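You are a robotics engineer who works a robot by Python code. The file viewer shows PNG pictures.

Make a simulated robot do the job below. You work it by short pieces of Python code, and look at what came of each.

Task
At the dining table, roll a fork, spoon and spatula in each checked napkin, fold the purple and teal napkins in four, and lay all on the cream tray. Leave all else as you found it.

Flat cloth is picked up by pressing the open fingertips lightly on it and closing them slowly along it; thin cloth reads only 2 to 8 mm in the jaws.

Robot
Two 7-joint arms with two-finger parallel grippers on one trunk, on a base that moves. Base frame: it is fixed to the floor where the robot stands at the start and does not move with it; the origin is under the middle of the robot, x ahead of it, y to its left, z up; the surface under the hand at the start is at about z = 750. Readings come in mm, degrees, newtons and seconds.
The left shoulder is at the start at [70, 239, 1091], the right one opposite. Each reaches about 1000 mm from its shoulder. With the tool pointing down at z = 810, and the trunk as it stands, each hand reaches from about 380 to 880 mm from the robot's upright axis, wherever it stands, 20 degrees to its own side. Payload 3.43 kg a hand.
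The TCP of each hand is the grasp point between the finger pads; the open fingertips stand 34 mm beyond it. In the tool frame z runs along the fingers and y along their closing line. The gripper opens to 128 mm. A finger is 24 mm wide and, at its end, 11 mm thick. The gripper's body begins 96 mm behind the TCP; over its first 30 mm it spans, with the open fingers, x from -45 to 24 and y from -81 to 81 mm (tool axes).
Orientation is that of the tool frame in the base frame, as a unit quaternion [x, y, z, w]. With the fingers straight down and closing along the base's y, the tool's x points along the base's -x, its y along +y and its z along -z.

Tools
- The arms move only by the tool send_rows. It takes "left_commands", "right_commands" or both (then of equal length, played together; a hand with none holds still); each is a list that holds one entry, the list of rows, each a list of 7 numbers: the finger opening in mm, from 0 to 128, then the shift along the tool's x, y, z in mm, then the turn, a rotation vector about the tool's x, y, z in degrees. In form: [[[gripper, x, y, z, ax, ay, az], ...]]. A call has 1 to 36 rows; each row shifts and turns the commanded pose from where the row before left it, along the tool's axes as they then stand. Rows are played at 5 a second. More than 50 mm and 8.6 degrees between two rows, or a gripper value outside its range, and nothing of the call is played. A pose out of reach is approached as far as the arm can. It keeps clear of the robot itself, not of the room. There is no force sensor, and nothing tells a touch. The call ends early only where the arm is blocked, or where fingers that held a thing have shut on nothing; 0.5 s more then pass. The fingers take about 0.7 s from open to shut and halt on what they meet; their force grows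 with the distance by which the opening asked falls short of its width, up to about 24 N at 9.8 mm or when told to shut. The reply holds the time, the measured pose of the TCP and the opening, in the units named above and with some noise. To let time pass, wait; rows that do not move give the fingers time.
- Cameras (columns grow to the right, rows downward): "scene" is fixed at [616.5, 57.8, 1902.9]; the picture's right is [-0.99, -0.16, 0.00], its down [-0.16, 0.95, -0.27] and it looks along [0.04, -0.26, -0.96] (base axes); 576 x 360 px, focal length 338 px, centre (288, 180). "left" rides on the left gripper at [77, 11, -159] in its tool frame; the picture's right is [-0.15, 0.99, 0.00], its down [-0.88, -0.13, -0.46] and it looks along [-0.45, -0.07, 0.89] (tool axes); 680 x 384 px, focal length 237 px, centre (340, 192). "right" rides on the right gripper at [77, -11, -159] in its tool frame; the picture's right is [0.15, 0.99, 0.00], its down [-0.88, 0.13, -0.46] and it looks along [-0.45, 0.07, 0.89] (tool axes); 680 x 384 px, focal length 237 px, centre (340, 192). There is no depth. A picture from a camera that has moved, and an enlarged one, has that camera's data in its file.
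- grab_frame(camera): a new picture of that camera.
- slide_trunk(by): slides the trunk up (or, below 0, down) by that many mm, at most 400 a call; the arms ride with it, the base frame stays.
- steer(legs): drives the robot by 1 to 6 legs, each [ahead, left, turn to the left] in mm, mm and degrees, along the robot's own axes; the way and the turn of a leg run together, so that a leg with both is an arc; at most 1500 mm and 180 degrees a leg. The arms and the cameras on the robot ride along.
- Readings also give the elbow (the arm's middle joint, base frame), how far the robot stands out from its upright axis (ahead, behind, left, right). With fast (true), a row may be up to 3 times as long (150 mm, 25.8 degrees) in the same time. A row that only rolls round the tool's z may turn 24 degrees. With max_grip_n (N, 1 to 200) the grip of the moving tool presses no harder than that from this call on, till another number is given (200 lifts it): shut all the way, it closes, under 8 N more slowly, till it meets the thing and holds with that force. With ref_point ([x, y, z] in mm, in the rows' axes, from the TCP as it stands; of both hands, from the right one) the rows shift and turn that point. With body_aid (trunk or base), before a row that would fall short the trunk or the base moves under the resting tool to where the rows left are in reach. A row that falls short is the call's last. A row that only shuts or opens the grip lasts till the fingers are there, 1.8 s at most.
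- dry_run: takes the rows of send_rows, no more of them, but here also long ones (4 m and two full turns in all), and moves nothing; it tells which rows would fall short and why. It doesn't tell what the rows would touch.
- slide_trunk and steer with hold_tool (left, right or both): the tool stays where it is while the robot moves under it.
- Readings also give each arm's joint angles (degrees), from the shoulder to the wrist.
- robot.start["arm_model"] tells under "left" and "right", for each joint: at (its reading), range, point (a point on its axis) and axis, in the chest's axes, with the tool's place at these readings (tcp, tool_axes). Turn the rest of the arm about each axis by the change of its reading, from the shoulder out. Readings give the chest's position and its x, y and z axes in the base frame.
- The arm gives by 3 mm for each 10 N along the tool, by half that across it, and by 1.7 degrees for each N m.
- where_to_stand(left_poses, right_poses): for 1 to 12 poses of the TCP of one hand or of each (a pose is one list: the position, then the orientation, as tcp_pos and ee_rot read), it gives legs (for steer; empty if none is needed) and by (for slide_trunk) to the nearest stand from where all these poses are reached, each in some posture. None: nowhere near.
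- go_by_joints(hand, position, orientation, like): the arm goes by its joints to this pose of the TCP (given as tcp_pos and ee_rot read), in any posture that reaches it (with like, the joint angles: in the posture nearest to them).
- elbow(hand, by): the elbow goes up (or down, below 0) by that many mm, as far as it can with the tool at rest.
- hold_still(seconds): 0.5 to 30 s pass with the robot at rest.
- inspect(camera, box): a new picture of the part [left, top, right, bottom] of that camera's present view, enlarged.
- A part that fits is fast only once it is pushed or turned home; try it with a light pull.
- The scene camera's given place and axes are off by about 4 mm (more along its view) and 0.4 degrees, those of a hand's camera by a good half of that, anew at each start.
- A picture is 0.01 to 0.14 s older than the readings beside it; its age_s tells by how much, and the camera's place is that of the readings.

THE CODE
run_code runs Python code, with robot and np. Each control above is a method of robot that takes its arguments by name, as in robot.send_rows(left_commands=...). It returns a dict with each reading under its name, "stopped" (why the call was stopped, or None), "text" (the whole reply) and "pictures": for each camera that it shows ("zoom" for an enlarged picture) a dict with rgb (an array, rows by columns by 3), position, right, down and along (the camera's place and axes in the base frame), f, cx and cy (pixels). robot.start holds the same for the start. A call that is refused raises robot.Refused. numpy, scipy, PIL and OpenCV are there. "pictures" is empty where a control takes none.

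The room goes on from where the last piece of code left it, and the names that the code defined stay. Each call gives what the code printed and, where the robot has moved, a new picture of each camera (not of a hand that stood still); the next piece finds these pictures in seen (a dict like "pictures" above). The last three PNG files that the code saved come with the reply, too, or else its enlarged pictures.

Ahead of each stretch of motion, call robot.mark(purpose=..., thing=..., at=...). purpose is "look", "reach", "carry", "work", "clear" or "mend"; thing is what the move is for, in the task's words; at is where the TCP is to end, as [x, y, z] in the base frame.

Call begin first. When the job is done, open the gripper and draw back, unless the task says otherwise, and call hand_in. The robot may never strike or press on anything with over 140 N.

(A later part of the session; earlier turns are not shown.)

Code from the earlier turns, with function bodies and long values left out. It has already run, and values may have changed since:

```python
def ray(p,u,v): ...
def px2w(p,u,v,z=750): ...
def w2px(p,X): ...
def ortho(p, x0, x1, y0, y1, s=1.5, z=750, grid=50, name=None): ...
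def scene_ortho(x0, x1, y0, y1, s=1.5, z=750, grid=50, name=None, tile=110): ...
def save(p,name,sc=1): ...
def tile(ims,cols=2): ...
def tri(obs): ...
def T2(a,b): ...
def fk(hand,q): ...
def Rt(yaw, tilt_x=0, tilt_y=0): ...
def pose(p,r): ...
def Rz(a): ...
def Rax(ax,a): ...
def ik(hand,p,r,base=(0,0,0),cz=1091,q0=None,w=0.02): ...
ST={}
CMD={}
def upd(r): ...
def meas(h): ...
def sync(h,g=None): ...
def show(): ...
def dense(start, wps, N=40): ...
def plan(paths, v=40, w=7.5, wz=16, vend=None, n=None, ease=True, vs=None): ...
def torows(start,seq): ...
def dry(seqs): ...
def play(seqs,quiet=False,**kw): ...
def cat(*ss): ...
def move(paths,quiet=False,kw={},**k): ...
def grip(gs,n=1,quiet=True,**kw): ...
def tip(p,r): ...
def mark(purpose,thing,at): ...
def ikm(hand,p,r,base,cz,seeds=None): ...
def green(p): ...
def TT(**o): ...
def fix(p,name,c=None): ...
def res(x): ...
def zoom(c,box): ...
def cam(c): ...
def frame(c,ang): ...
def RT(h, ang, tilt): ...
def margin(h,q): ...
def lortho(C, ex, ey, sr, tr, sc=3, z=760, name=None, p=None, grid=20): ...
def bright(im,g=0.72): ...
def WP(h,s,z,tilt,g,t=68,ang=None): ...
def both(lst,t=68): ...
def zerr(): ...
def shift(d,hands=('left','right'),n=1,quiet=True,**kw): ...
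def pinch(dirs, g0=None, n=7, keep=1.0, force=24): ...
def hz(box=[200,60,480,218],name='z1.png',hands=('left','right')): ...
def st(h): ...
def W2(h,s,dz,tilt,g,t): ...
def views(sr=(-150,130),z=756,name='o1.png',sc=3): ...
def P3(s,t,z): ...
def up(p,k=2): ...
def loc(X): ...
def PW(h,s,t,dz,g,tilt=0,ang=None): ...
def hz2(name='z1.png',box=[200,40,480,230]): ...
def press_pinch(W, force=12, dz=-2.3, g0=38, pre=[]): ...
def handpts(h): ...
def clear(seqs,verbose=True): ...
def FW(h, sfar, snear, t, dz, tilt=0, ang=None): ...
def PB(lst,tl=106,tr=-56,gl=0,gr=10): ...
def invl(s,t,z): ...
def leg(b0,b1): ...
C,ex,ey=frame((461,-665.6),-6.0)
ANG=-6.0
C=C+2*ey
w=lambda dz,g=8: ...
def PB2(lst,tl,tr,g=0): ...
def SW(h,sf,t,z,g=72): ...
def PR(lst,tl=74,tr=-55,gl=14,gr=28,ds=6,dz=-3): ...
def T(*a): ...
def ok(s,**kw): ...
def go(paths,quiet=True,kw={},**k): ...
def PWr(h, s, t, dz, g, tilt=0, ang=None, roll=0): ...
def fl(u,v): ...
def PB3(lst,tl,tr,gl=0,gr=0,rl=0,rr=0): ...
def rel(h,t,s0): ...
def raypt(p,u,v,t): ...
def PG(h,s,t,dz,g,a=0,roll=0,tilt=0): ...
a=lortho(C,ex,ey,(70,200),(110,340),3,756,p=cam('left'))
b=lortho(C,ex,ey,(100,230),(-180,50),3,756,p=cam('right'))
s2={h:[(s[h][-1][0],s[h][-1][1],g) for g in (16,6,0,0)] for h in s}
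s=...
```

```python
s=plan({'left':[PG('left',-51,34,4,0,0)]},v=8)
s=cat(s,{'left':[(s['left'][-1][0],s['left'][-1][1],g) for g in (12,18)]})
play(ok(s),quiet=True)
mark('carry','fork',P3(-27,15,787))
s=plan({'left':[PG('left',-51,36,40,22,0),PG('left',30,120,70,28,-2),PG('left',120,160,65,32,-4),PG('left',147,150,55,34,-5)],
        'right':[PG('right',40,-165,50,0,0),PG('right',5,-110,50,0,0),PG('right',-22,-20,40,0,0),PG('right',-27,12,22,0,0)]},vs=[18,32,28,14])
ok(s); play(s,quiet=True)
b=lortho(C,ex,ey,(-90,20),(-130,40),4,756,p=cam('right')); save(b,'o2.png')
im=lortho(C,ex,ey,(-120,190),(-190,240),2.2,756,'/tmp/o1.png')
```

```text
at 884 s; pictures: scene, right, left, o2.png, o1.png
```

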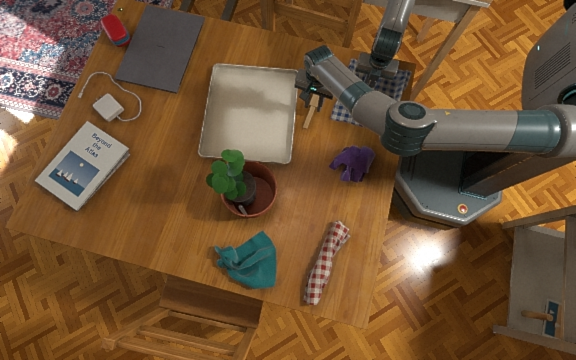

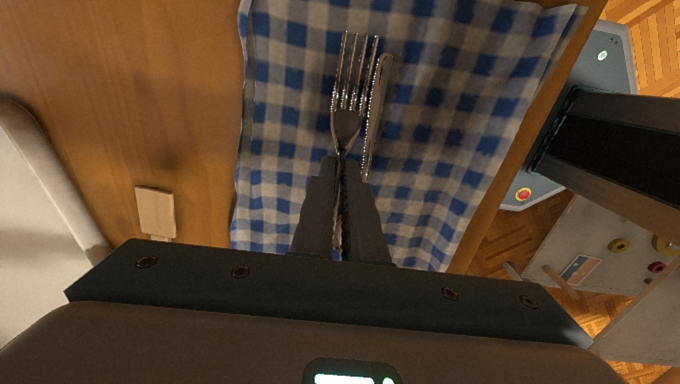

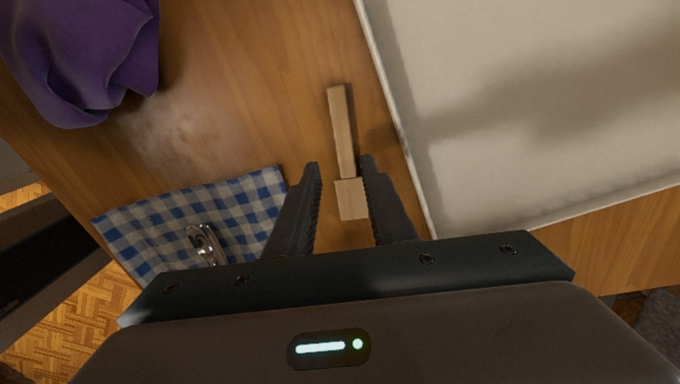

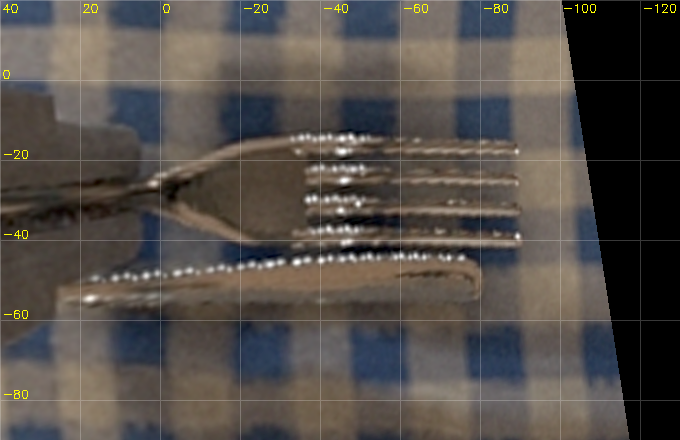

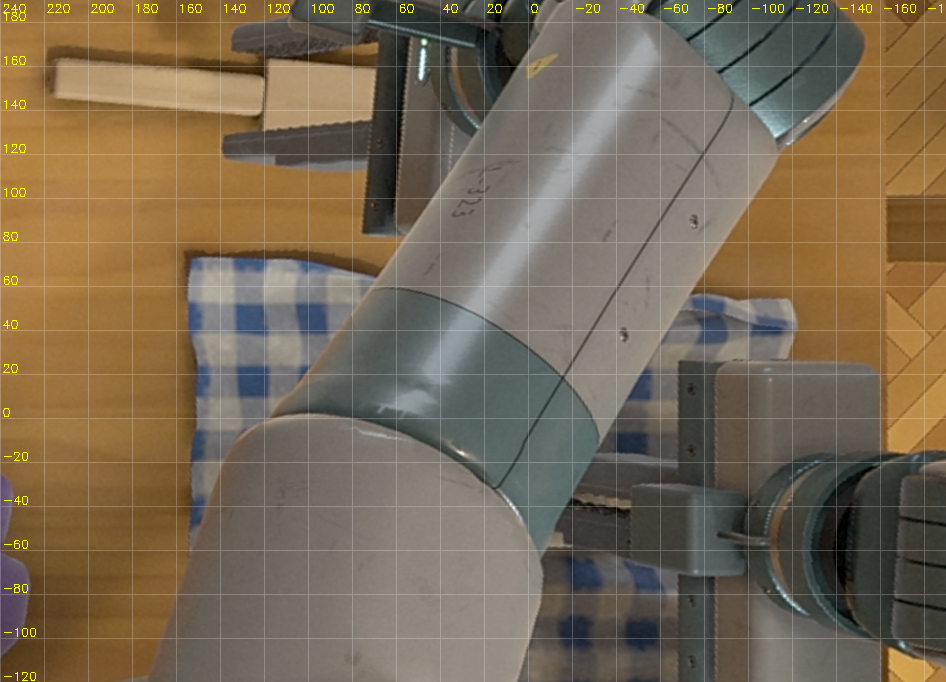

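```python
s=plan({'right':[PG('right',-28,15,12,0,0),PG('right',-28,15,4,0,0)],'left':[PG('left',148,135,16,34,-4),PG('left',148,133,2,34,-4)]},vs=[20,8])
s2={'right':[(s['right'][-1][0],s['right'][-1][1],g) for g in (11,13,13,13)],'left':[(s['left'][-1][0],s['left'][-1][1],g) for g in (24,12,0,0)]}
play(ok(cat(s,s2)),quiet=True,max_grip_n=16); print(ST['left_opening'],ST['right_opening'])
mark('carry','spatula',P3(-39,5,802))
s=plan({'right':[PG('right',-27,14,35,14,0),PG('right',-10,-90,65,24,0),PG('right',30,-170,65,30,0),PG('right',35,-175,65,30,0)],
        'left':[PG('left',147,133,28,0,-4),PG('left',110,120,58,0,-3),PG('left',-20,30,58,0,0),PG('left',-39,6,36,0,0)]},vs=[16,32,30,14])
ok(s); play(s,quiet=True)
b=lortho(C,ex,ey,(-100,20),(-40,150),4,756,p=cam('left')); b2=lortho(C,ex,ey,(-100,20),(-40,150),4,790,p=cam('left')); save(tile([b,b2],1),'o2.png')
```

```text
17.2 11.6
at 895 s; pictures: scene, right, left, o2.png
```

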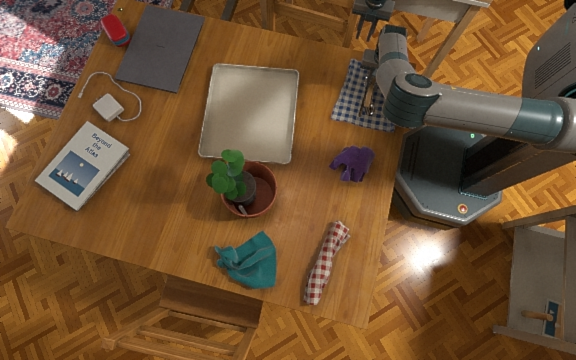

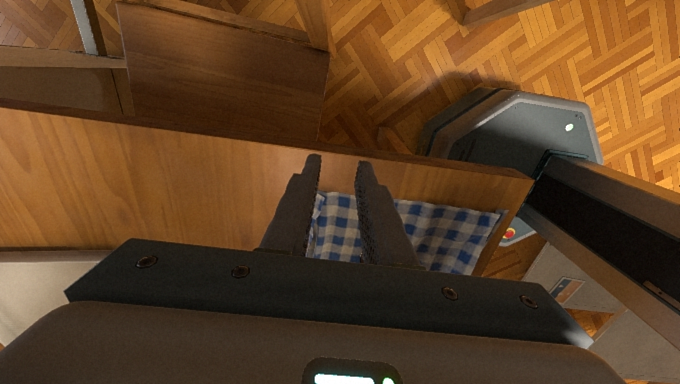

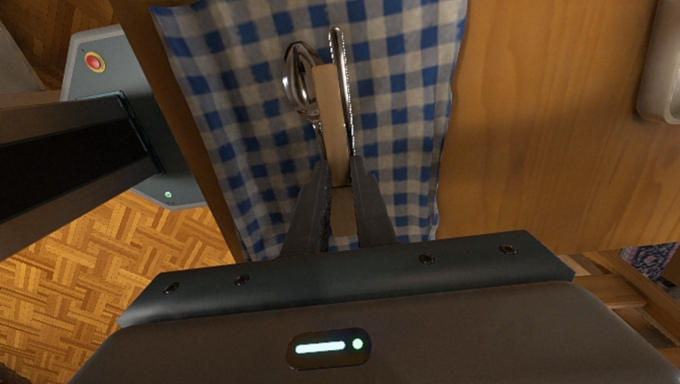

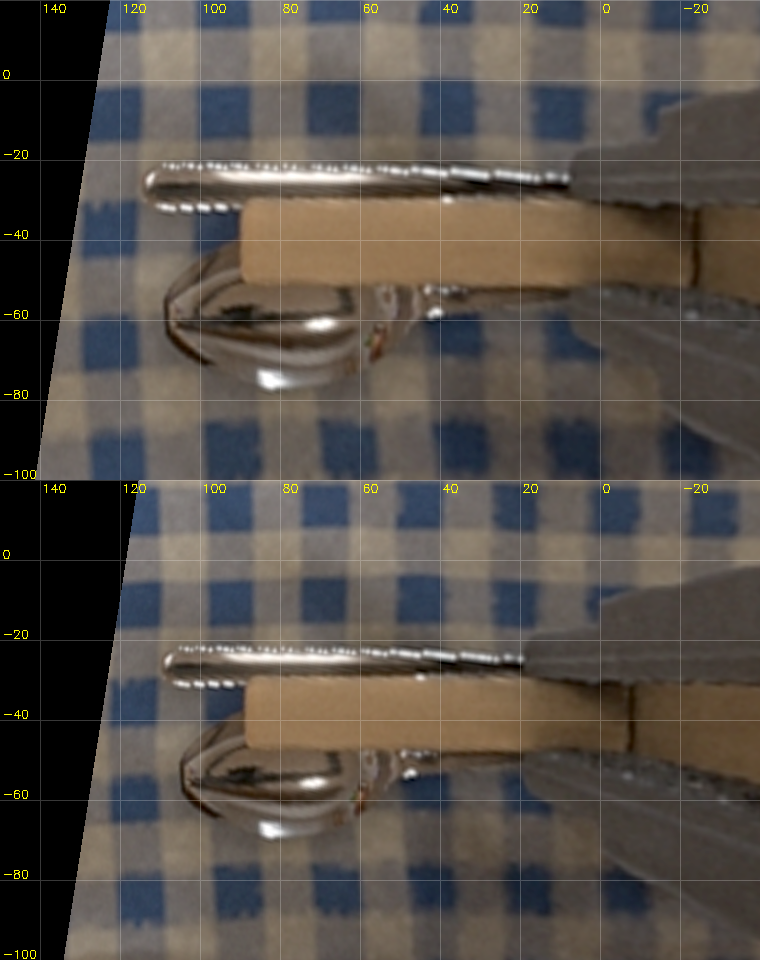

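```python
s=plan({'left':[PG('left',-40,6,16.5,0,0)]},v=8)
s=cat(s,{'left':[(s['left'][-1][0],s['left'][-1][1],g) for g in (21,26)]})
play(ok(s),quiet=True)
mark('reach','blue checked napkin',P3(48,135,820))
go({'left':[PG('left',-40,8,50,28,0),PG('left',15,100,62,30,0),PG('left',47,136,42,30,0)],'right':[PG('right',35,-170,65,30,0),PG('right',35,-135,58,30,0),PG('right',34,-106,42,30,0)]},v=30)
views((-120,110),755,'o2.png',3.6)
im=lortho(C,ex,ey,(-200,120),(-190,200),2.4,756,'/tmp/o1.png')
```

```text
at 899 s; pictures: scene, right, left, o2.png, o1.png
```

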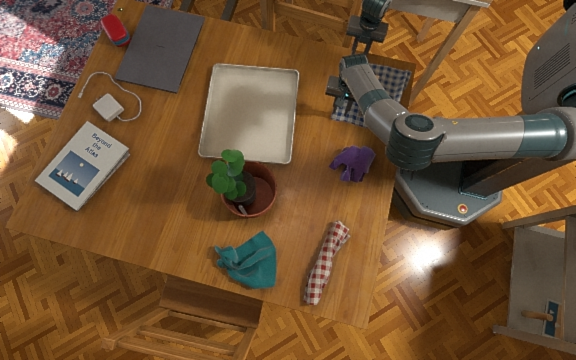

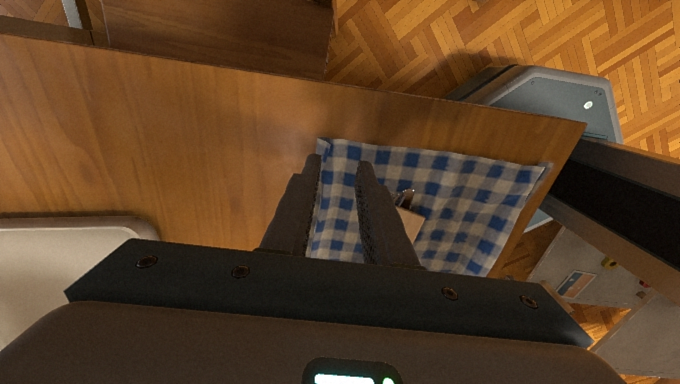

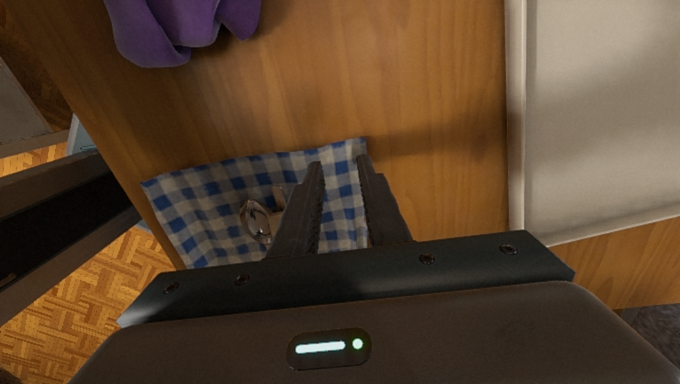

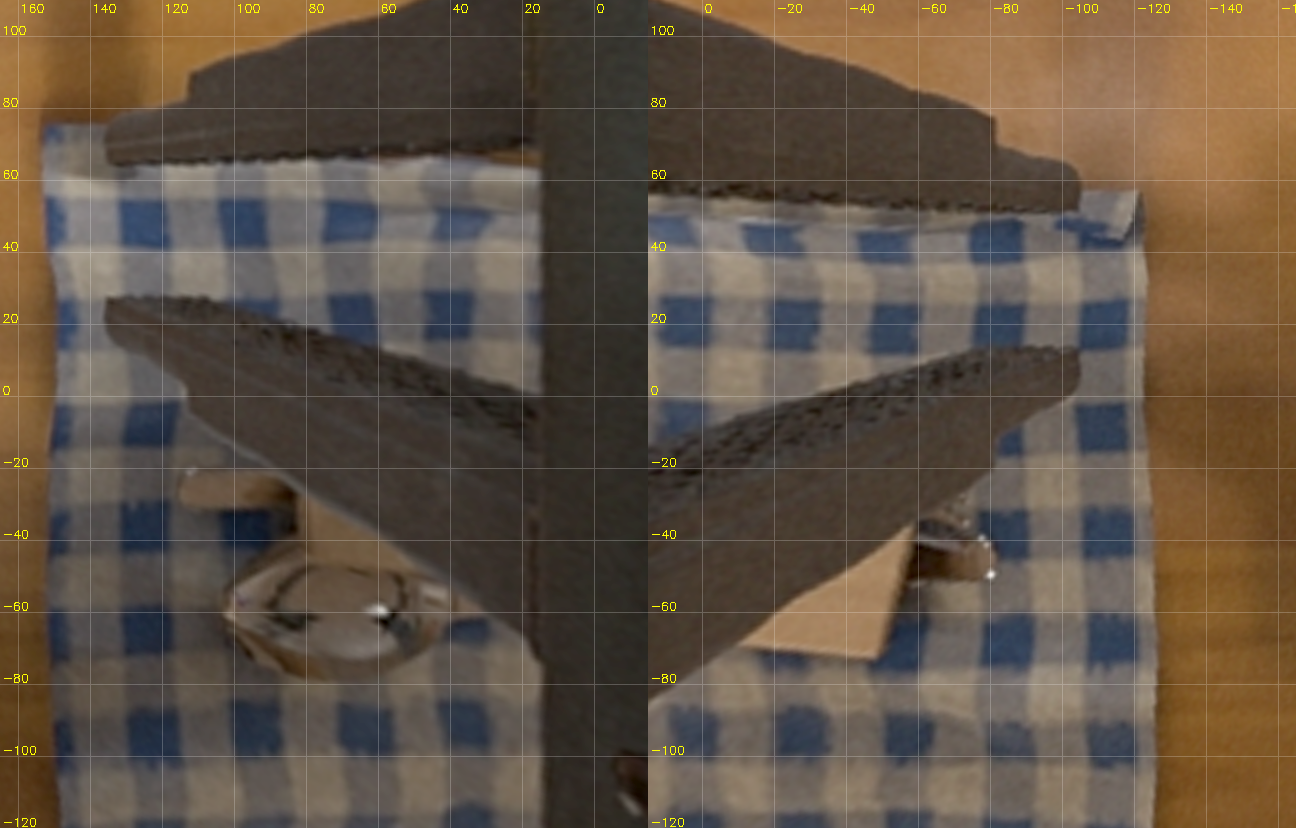

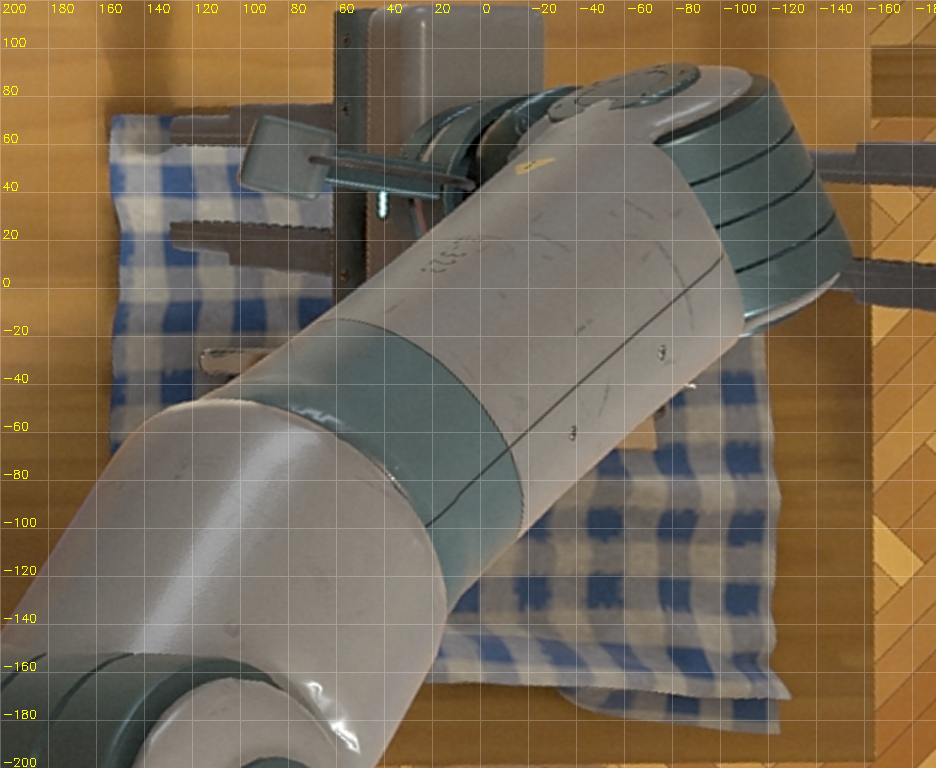

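```python
press_pinch({'left':(50,136,ANG),'right':(45,-106,ANG)},force=8,dz=-2.2,g0=30)
if min(ST['left_opening'],ST['right_opening'])>1.2:
    mark('work','blue checked napkin',P3(-70,136,800))
    Ll=[(42,24,4),(12,48,18),(-28,48,32),(-56,37,40),(-68,28,42)]
    Lr=[(38,22,4),(12,44,18),(-24,46,32),(-50,37,40),(-62,29,42)]
    s=plan({'left':[PG('left',a,136,z,0,0,0,tl) for a,z,tl in Ll],'right':[PG('right',a,-106,z,0,0,0,tl) for a,z,tl in Lr]},v=16)
    ok(s); play(s,quiet=True); print(ST['left_opening'],ST['right_opening'])
im=lortho(C,ex,ey,(-200,120),(-190,200),2.4,765,'/tmp/o1.png')
hz2('z1.png',[160,70,520,270])
```

```text
{'left': (np.float64(751.4), np.float64(2.1)), 'right': (np.float64(748.7), np.float64(2.7))} 2.0 8.2
2.0 7.9
at 907 s; pictures: scene, right, left, o1.png, z1.png
```

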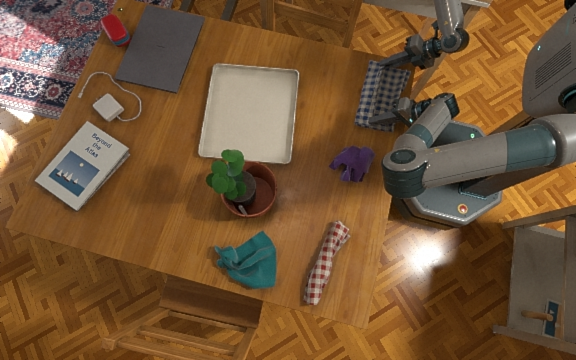

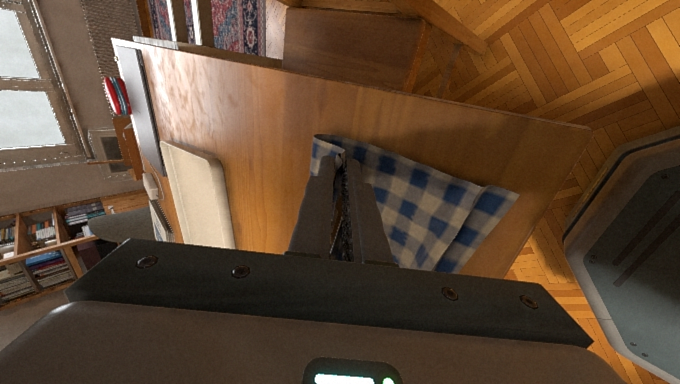

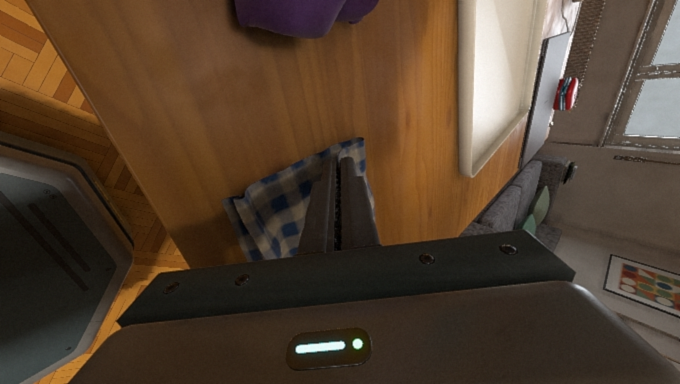

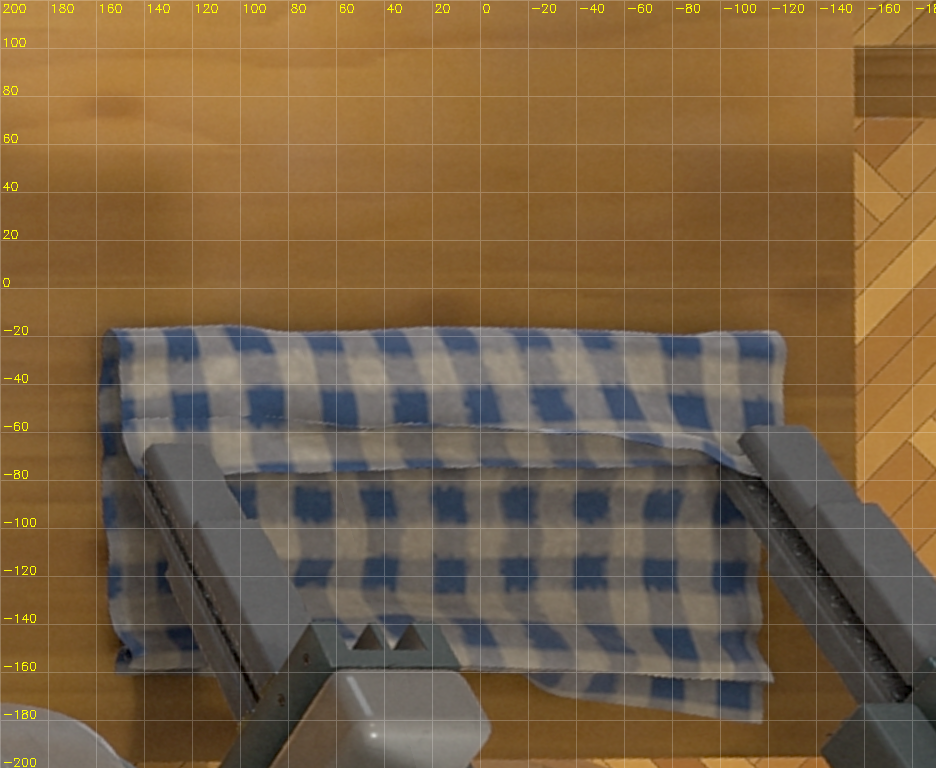

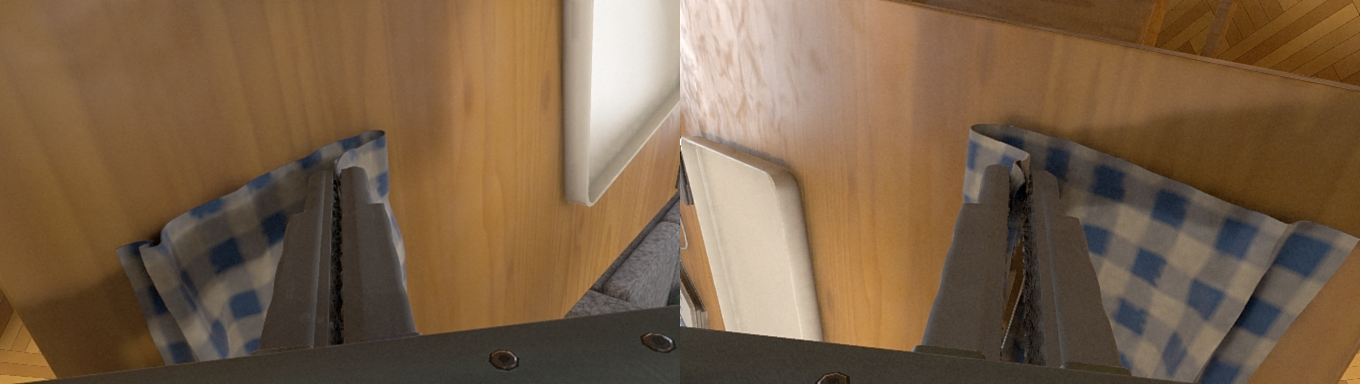

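```python
s=plan({'left':[PG('left',-80,135,19,0,0,0,42)],'right':[PG('right',-74,-105,19,0,0,0,42)]},v=8)
s=cat(s,{h:[(s[h][-1][0],s[h][-1][1],g) for g in (14,22)] for h in s})
play(ok(s),quiet=True)
mark('reach','blue checked napkin',P3(-150,135,820))
go({'left':[PG('left',-100,138,40,26,0,0,30),PG('left',-142,136,42,32,0,0,0)],'right':[PG('right',-94,-108,40,26,0,0,30),PG('right',-152,-102,42,32,0,0,0)]},v=22)
views((-200,30),755,'o2.png',3.6)
im=lortho(C,ex,ey,(-200,60),(-190,200),2.4,765,'/tmp/o1.png')
```

```text
at 911 s; pictures: scene, right, left, o2.png, o1.png
```

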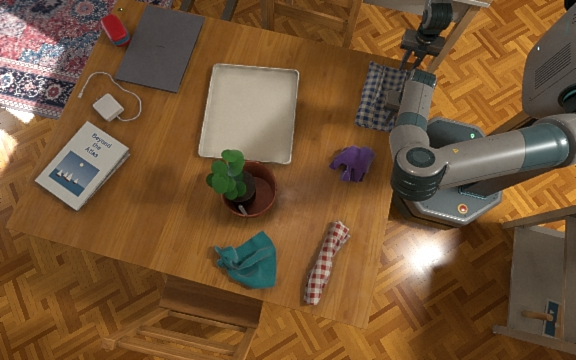

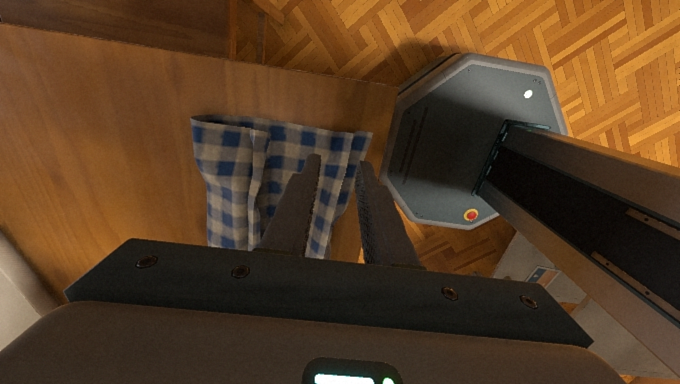

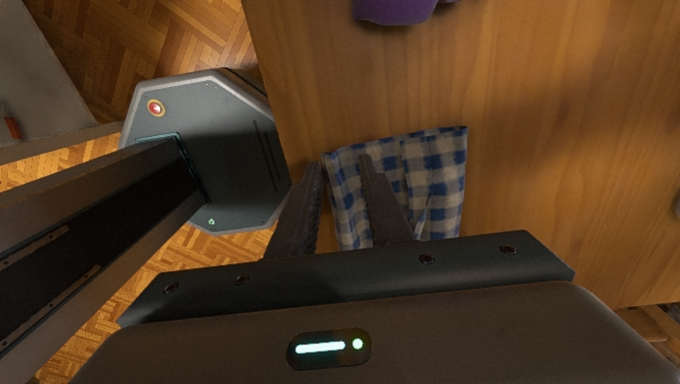

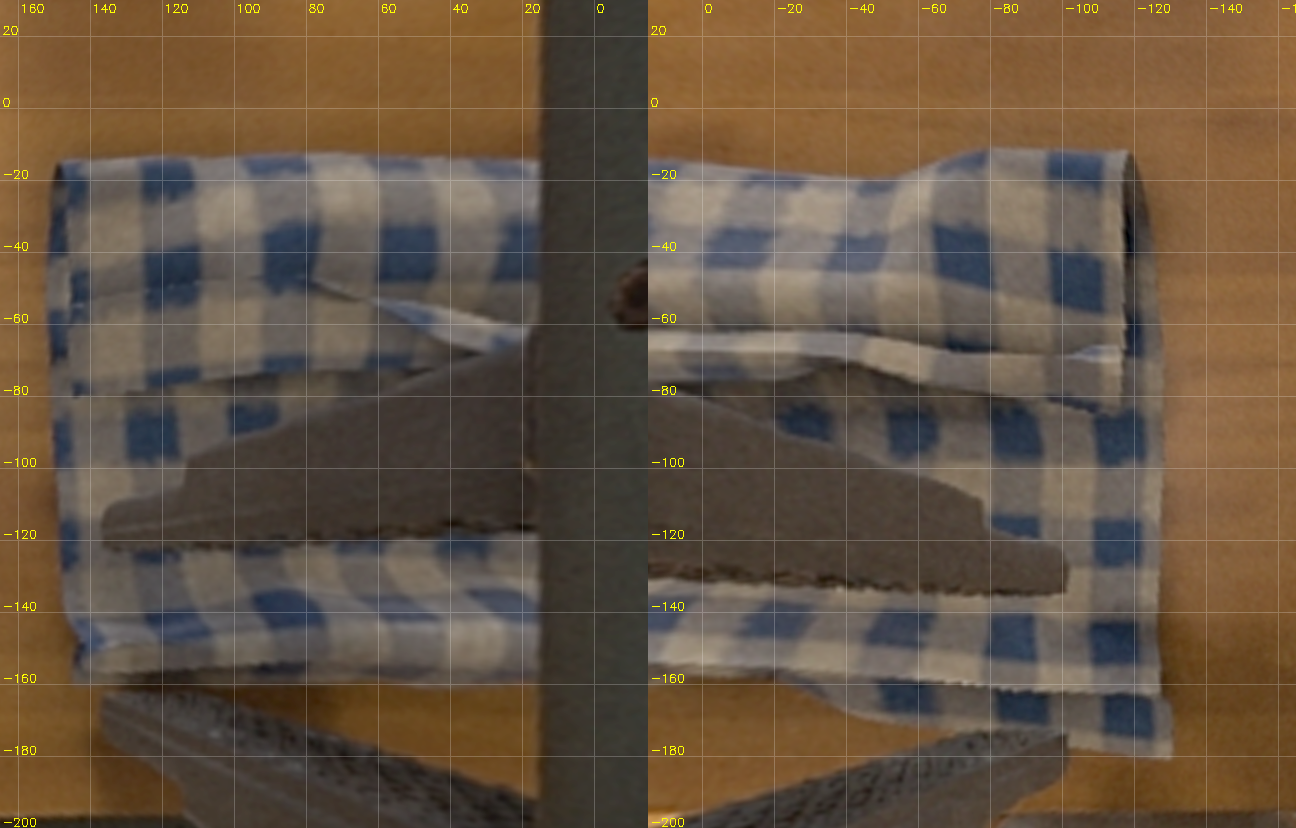

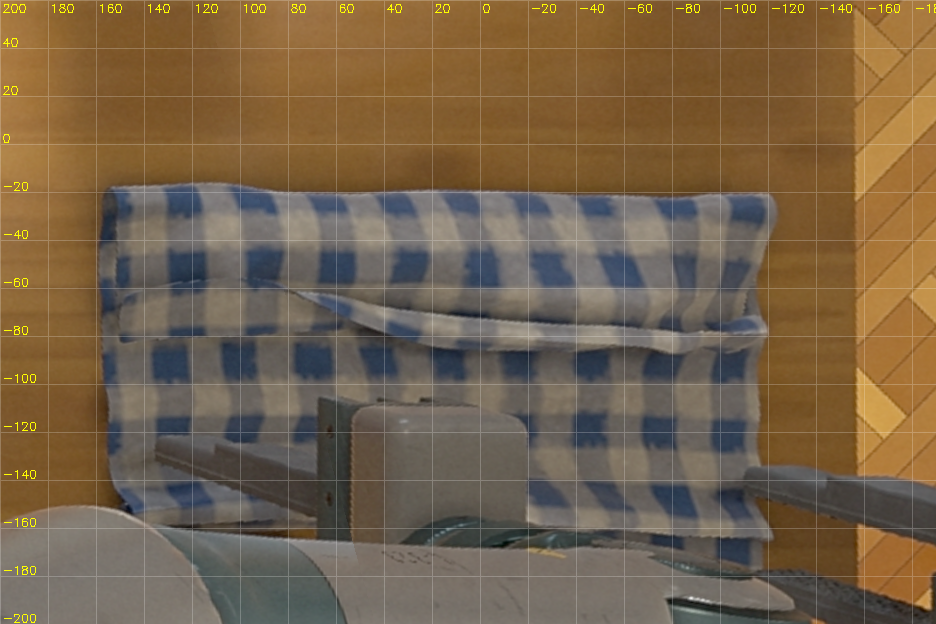

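```python
zl=zoom('left',[305,135,395,200]); zr=zoom('right',[300,120,390,185])
save(bright(zl['rgb']),'a.png',2); save(bright(zr['rgb']),'b.png',2)
zs=zoom('scene',[385,55,425,90]); save(bright(zs['rgb']),'c.png',2)
```

```text
at 911 s; pictures: a.png, b.png, c.png
```

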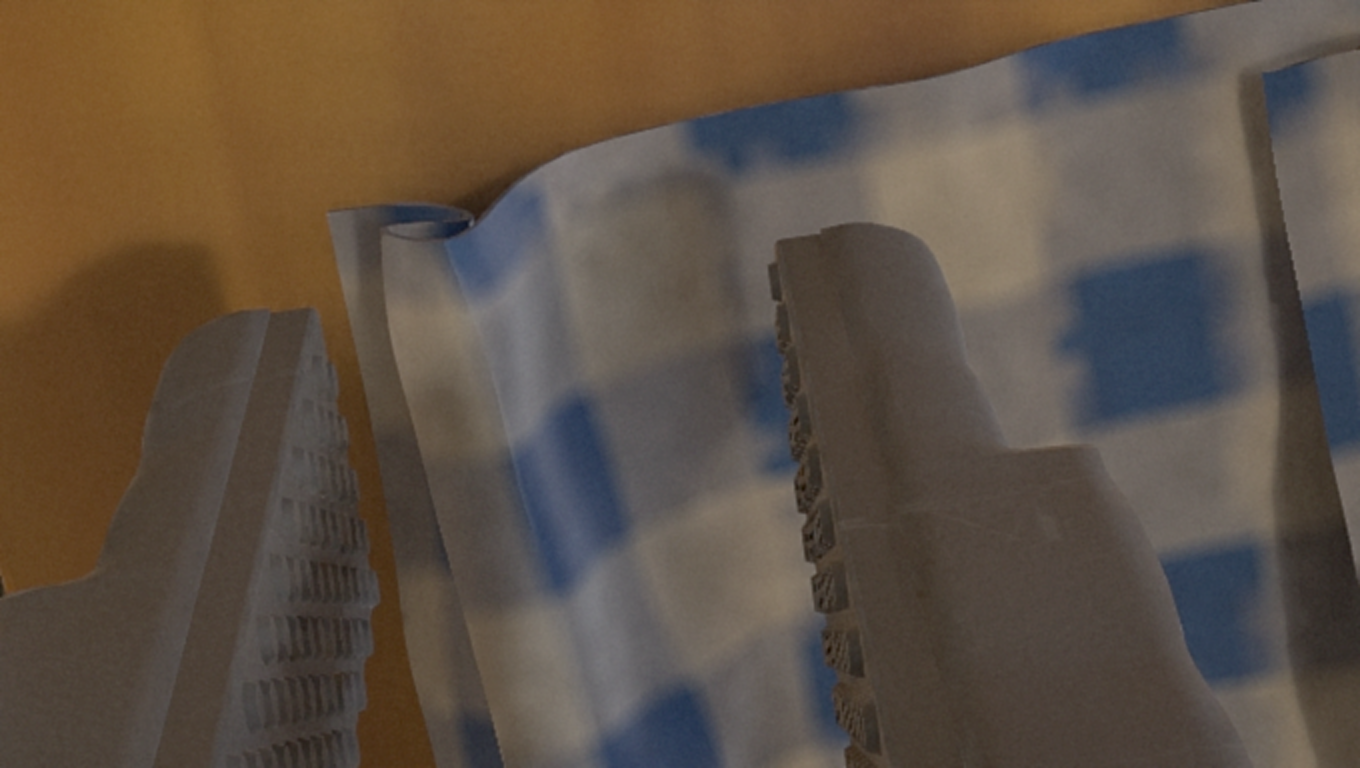

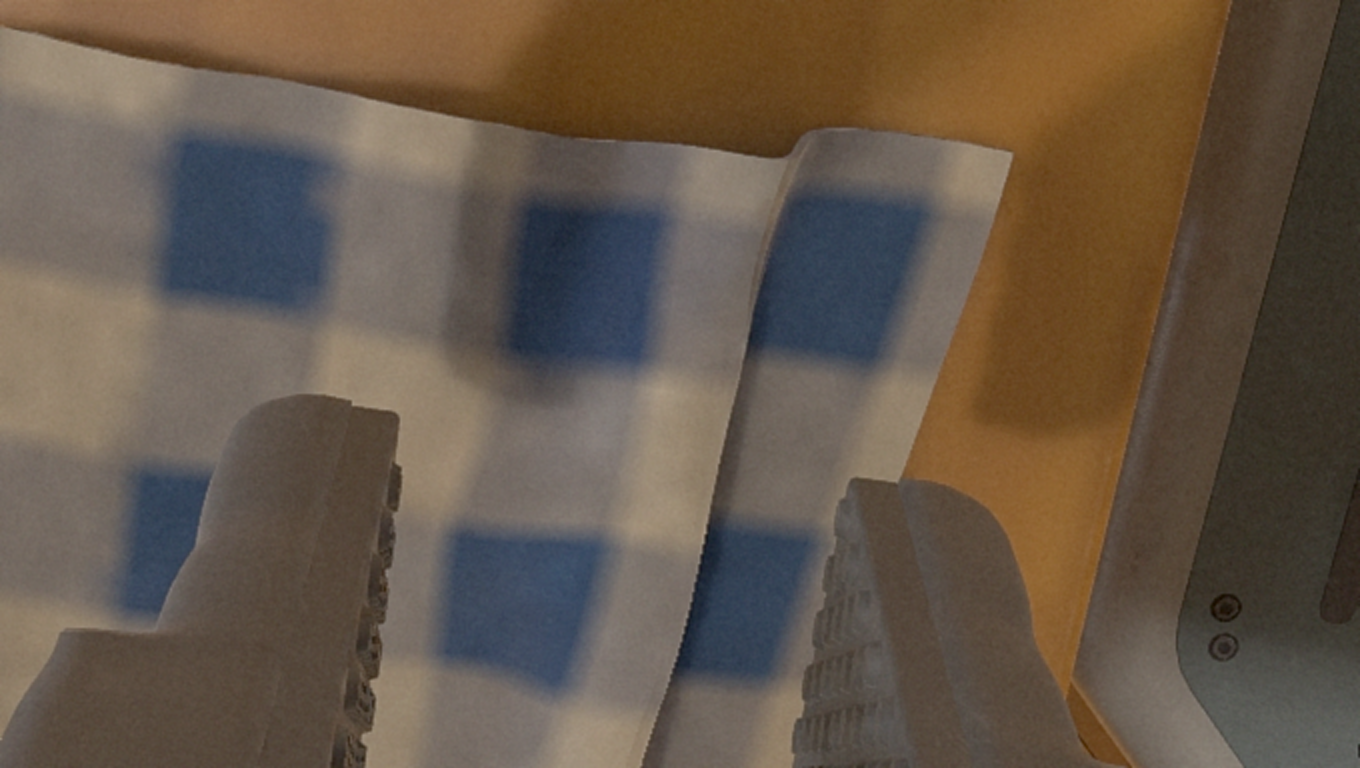

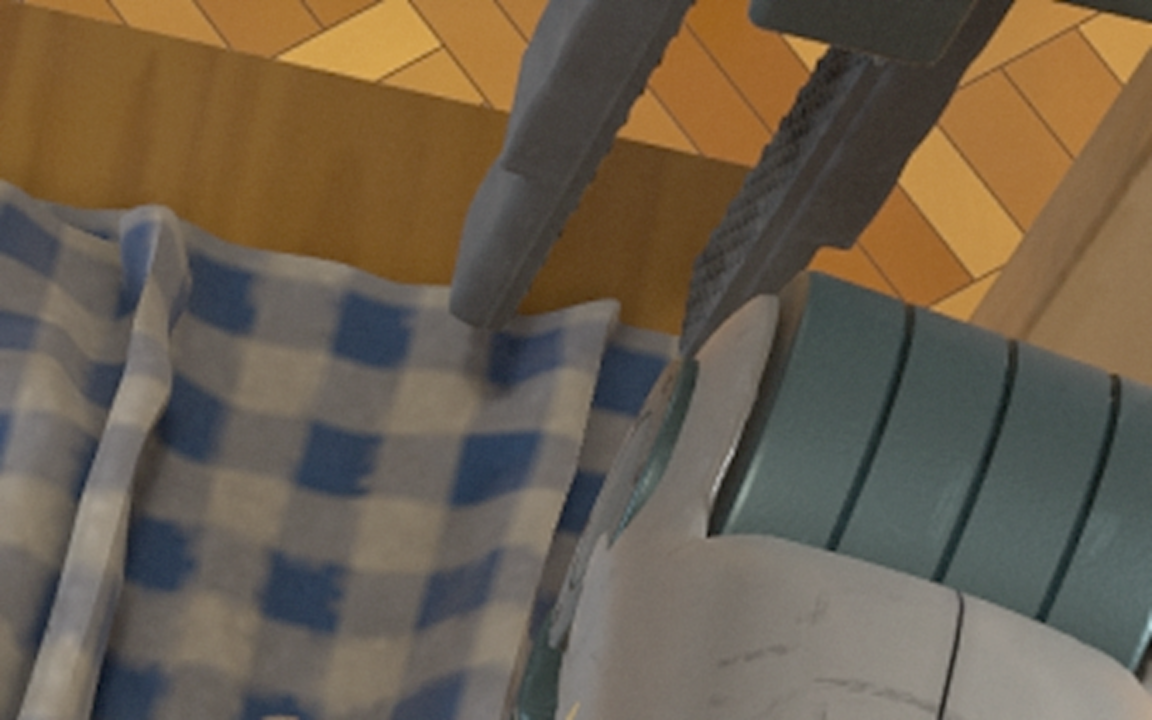

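```python
mark('work','blue checked napkin',P3(-165,132,783))
s=plan({'left':[PG('left',-149,132,14,14),PG('left',-149,132,3,14),PG('left',-149,132,-1.8,14)]},vs=[25,10,5])
s2={'left':[PG('left',-149-(g-14)/2,132,-1.8,g) for g in (14,20,26,32,38,44,44,44)]}
s3={'left':[PG('left',-164,132,4,44),PG('left',-166,132,12,36)]}
play(ok(cat(s,s2,s3)),quiet=True)
zl=zoom('left',[270,120,430,260]); save(bright(zl['rgb']),'a.png',2)
im=lortho(C,ex,ey,(-210,-60),(30,170),5,753,'/tmp/o1.png',p=cam('left'),grid=10)
```

```text
at 914 s; pictures: scene, left, a.png, o1.png
```

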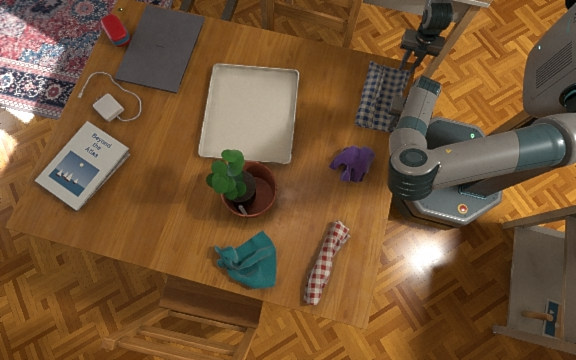

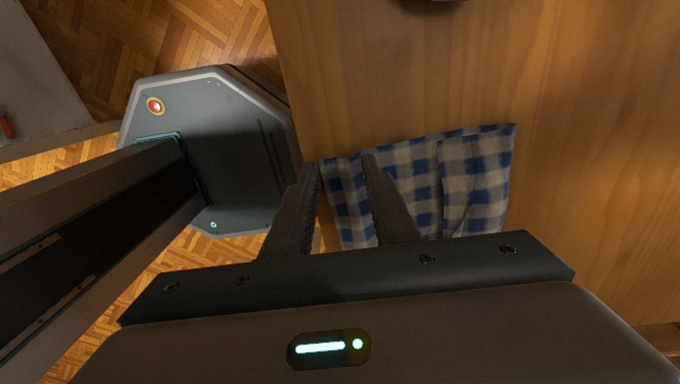

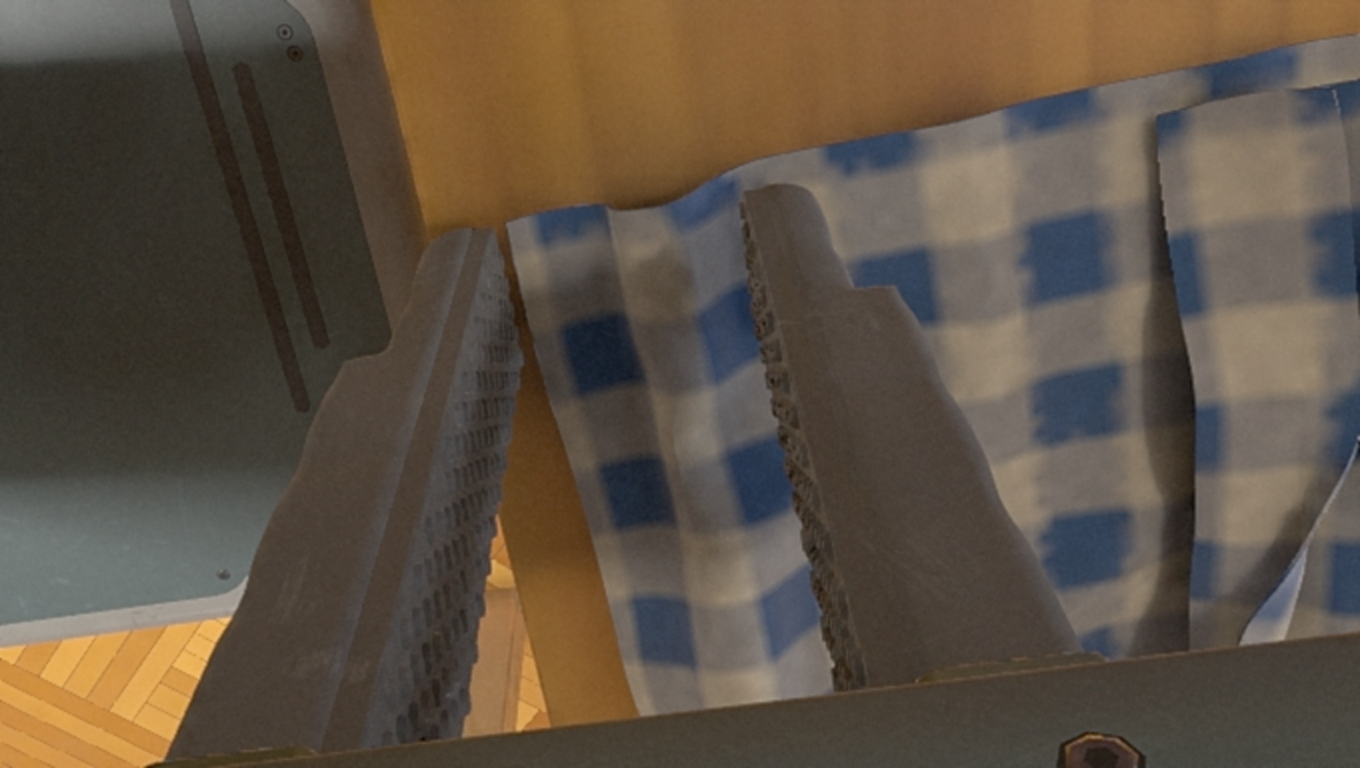

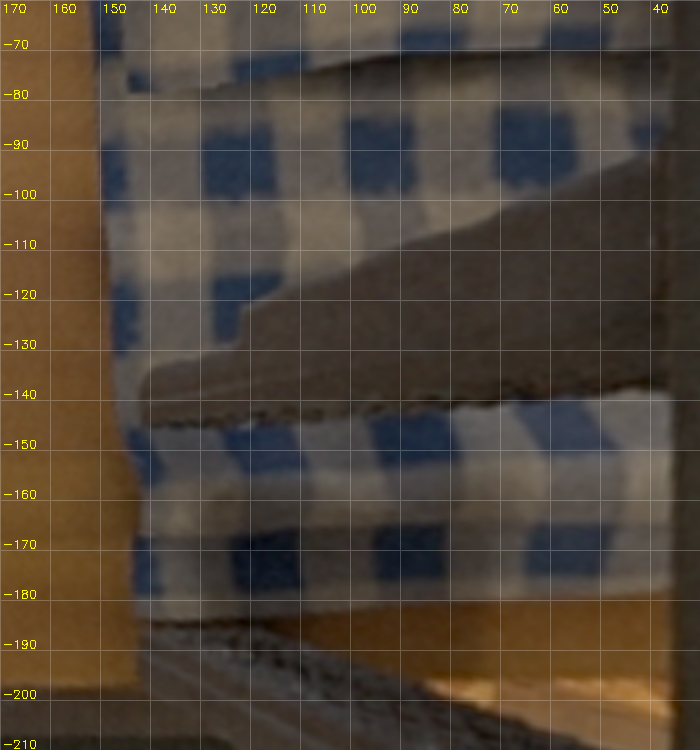

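```python
def pinch2(W,force=6,dz=-2.2,g0=20,z0=10):
    # W: {hand:(s,t,a,sh)}: a relative to the frame; sh=+1/-1: the finger on that side of the closing line stays put
    s1=plan({h:[PG(h,s,t,z0,g0,a),PG(h,s,t,3,g0,a),PG(h,s,t,dz,g0,a)] for h,(s,t,a,sh) in W.items()},vs=[25,10,5])
    gs=[g0]+list(np.arange(g0-4,3,-4.0))+[0,0]
    s2={}
    for h,(s,t,a,sh) in W.items():
        d=np.array([np.cos(np.radians(a)),np.sin(np.radians(a))])
        s2[h]=[PG(h,*(np.array([s,t])+d*sh*(g0-max(g,4))/2),dz,float(g),a) for g in gs]
    play(ok(cat(s1,s2)),quiet=True,max_grip_n=force); print(zerr(),ST['left_opening'],ST['right_opening'])
pinch2({'left':(-168,130,0,1),'right':(-163,-106,0,1)},force=6,g0=20)
if min(ST['left_opening'],ST['right_opening'])>1.2:
    mark('work','blue checked napkin',P3(0,132,800))
    Lp=[(-148,26,-3),(-122,58,-10),(-80,74,-20),(-42,60,-30),(-14,36,-38),(-3,24,-40)]
    s=plan({'left':[PG('left',a,133,z,0,0,0,tl) for a,z,tl in Lp],'right':[PG('right',a+1,-104,z,0,0,0,tl) for a,z,tl in Lp]},v=20)
    ok(s); play(s,quiet=True); print(ST['left_opening'],ST['right_opening'])
im=lortho(C,ex,ey,(-200,60),(-190,200),2.4,765,'/tmp/o1.png')
hz2('z1.png',[160,70,520,270])
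```

```text
{'left': (np.float64(751.3), np.float64(2.0)), 'right': (np.float64(749.1), np.float64(3.1))} 2.3 2.0
2.3 2.0
at 920 s; pictures: scene, right, left, o1.png, z1.png
```

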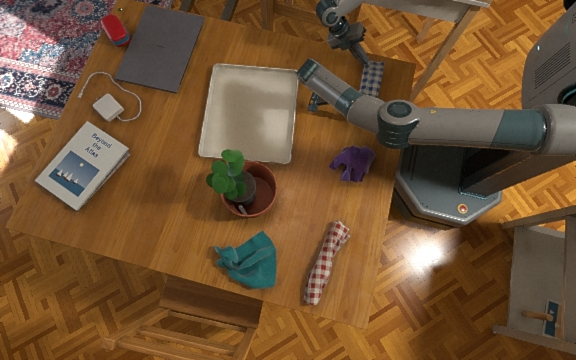

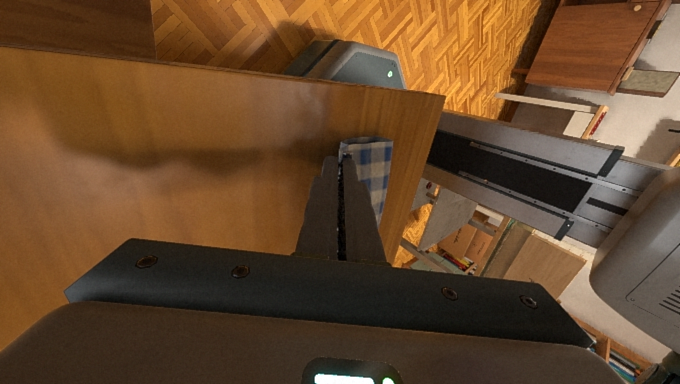

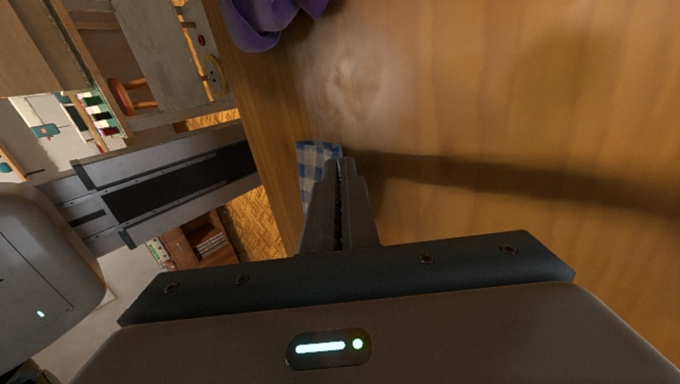

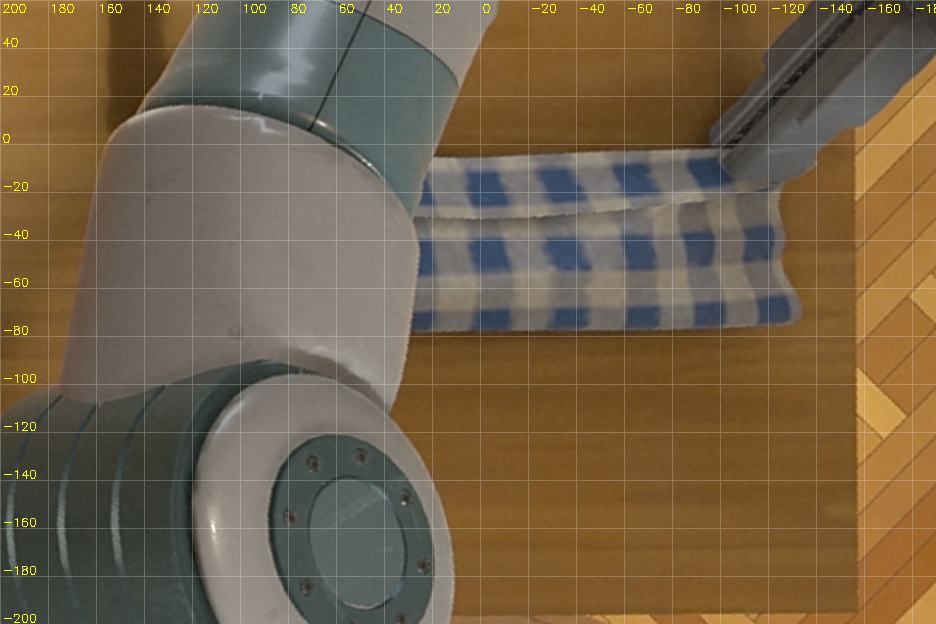

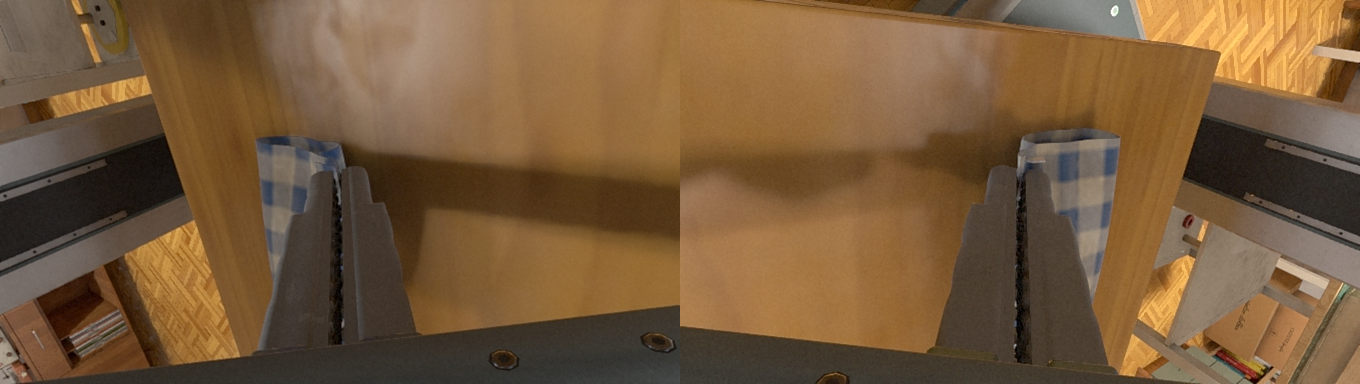

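```python
go({'left':[PG('left',8,133,20,0,0,0,-40),PG('left',17,133,13,0,0,0,-40)],'right':[PG('right',9,-104,20,0,0,0,-40),PG('right',18,-104,13,0,0,0,-40)]},v=8)
im=lortho(C,ex,ey,(-120,60),(-190,200),2.4,765,'/tmp/o1.png')
hz2('z1.png',[240,100,440,230])
```

```text
at 922 s; pictures: scene, right, left, o1.png, z1.png
```

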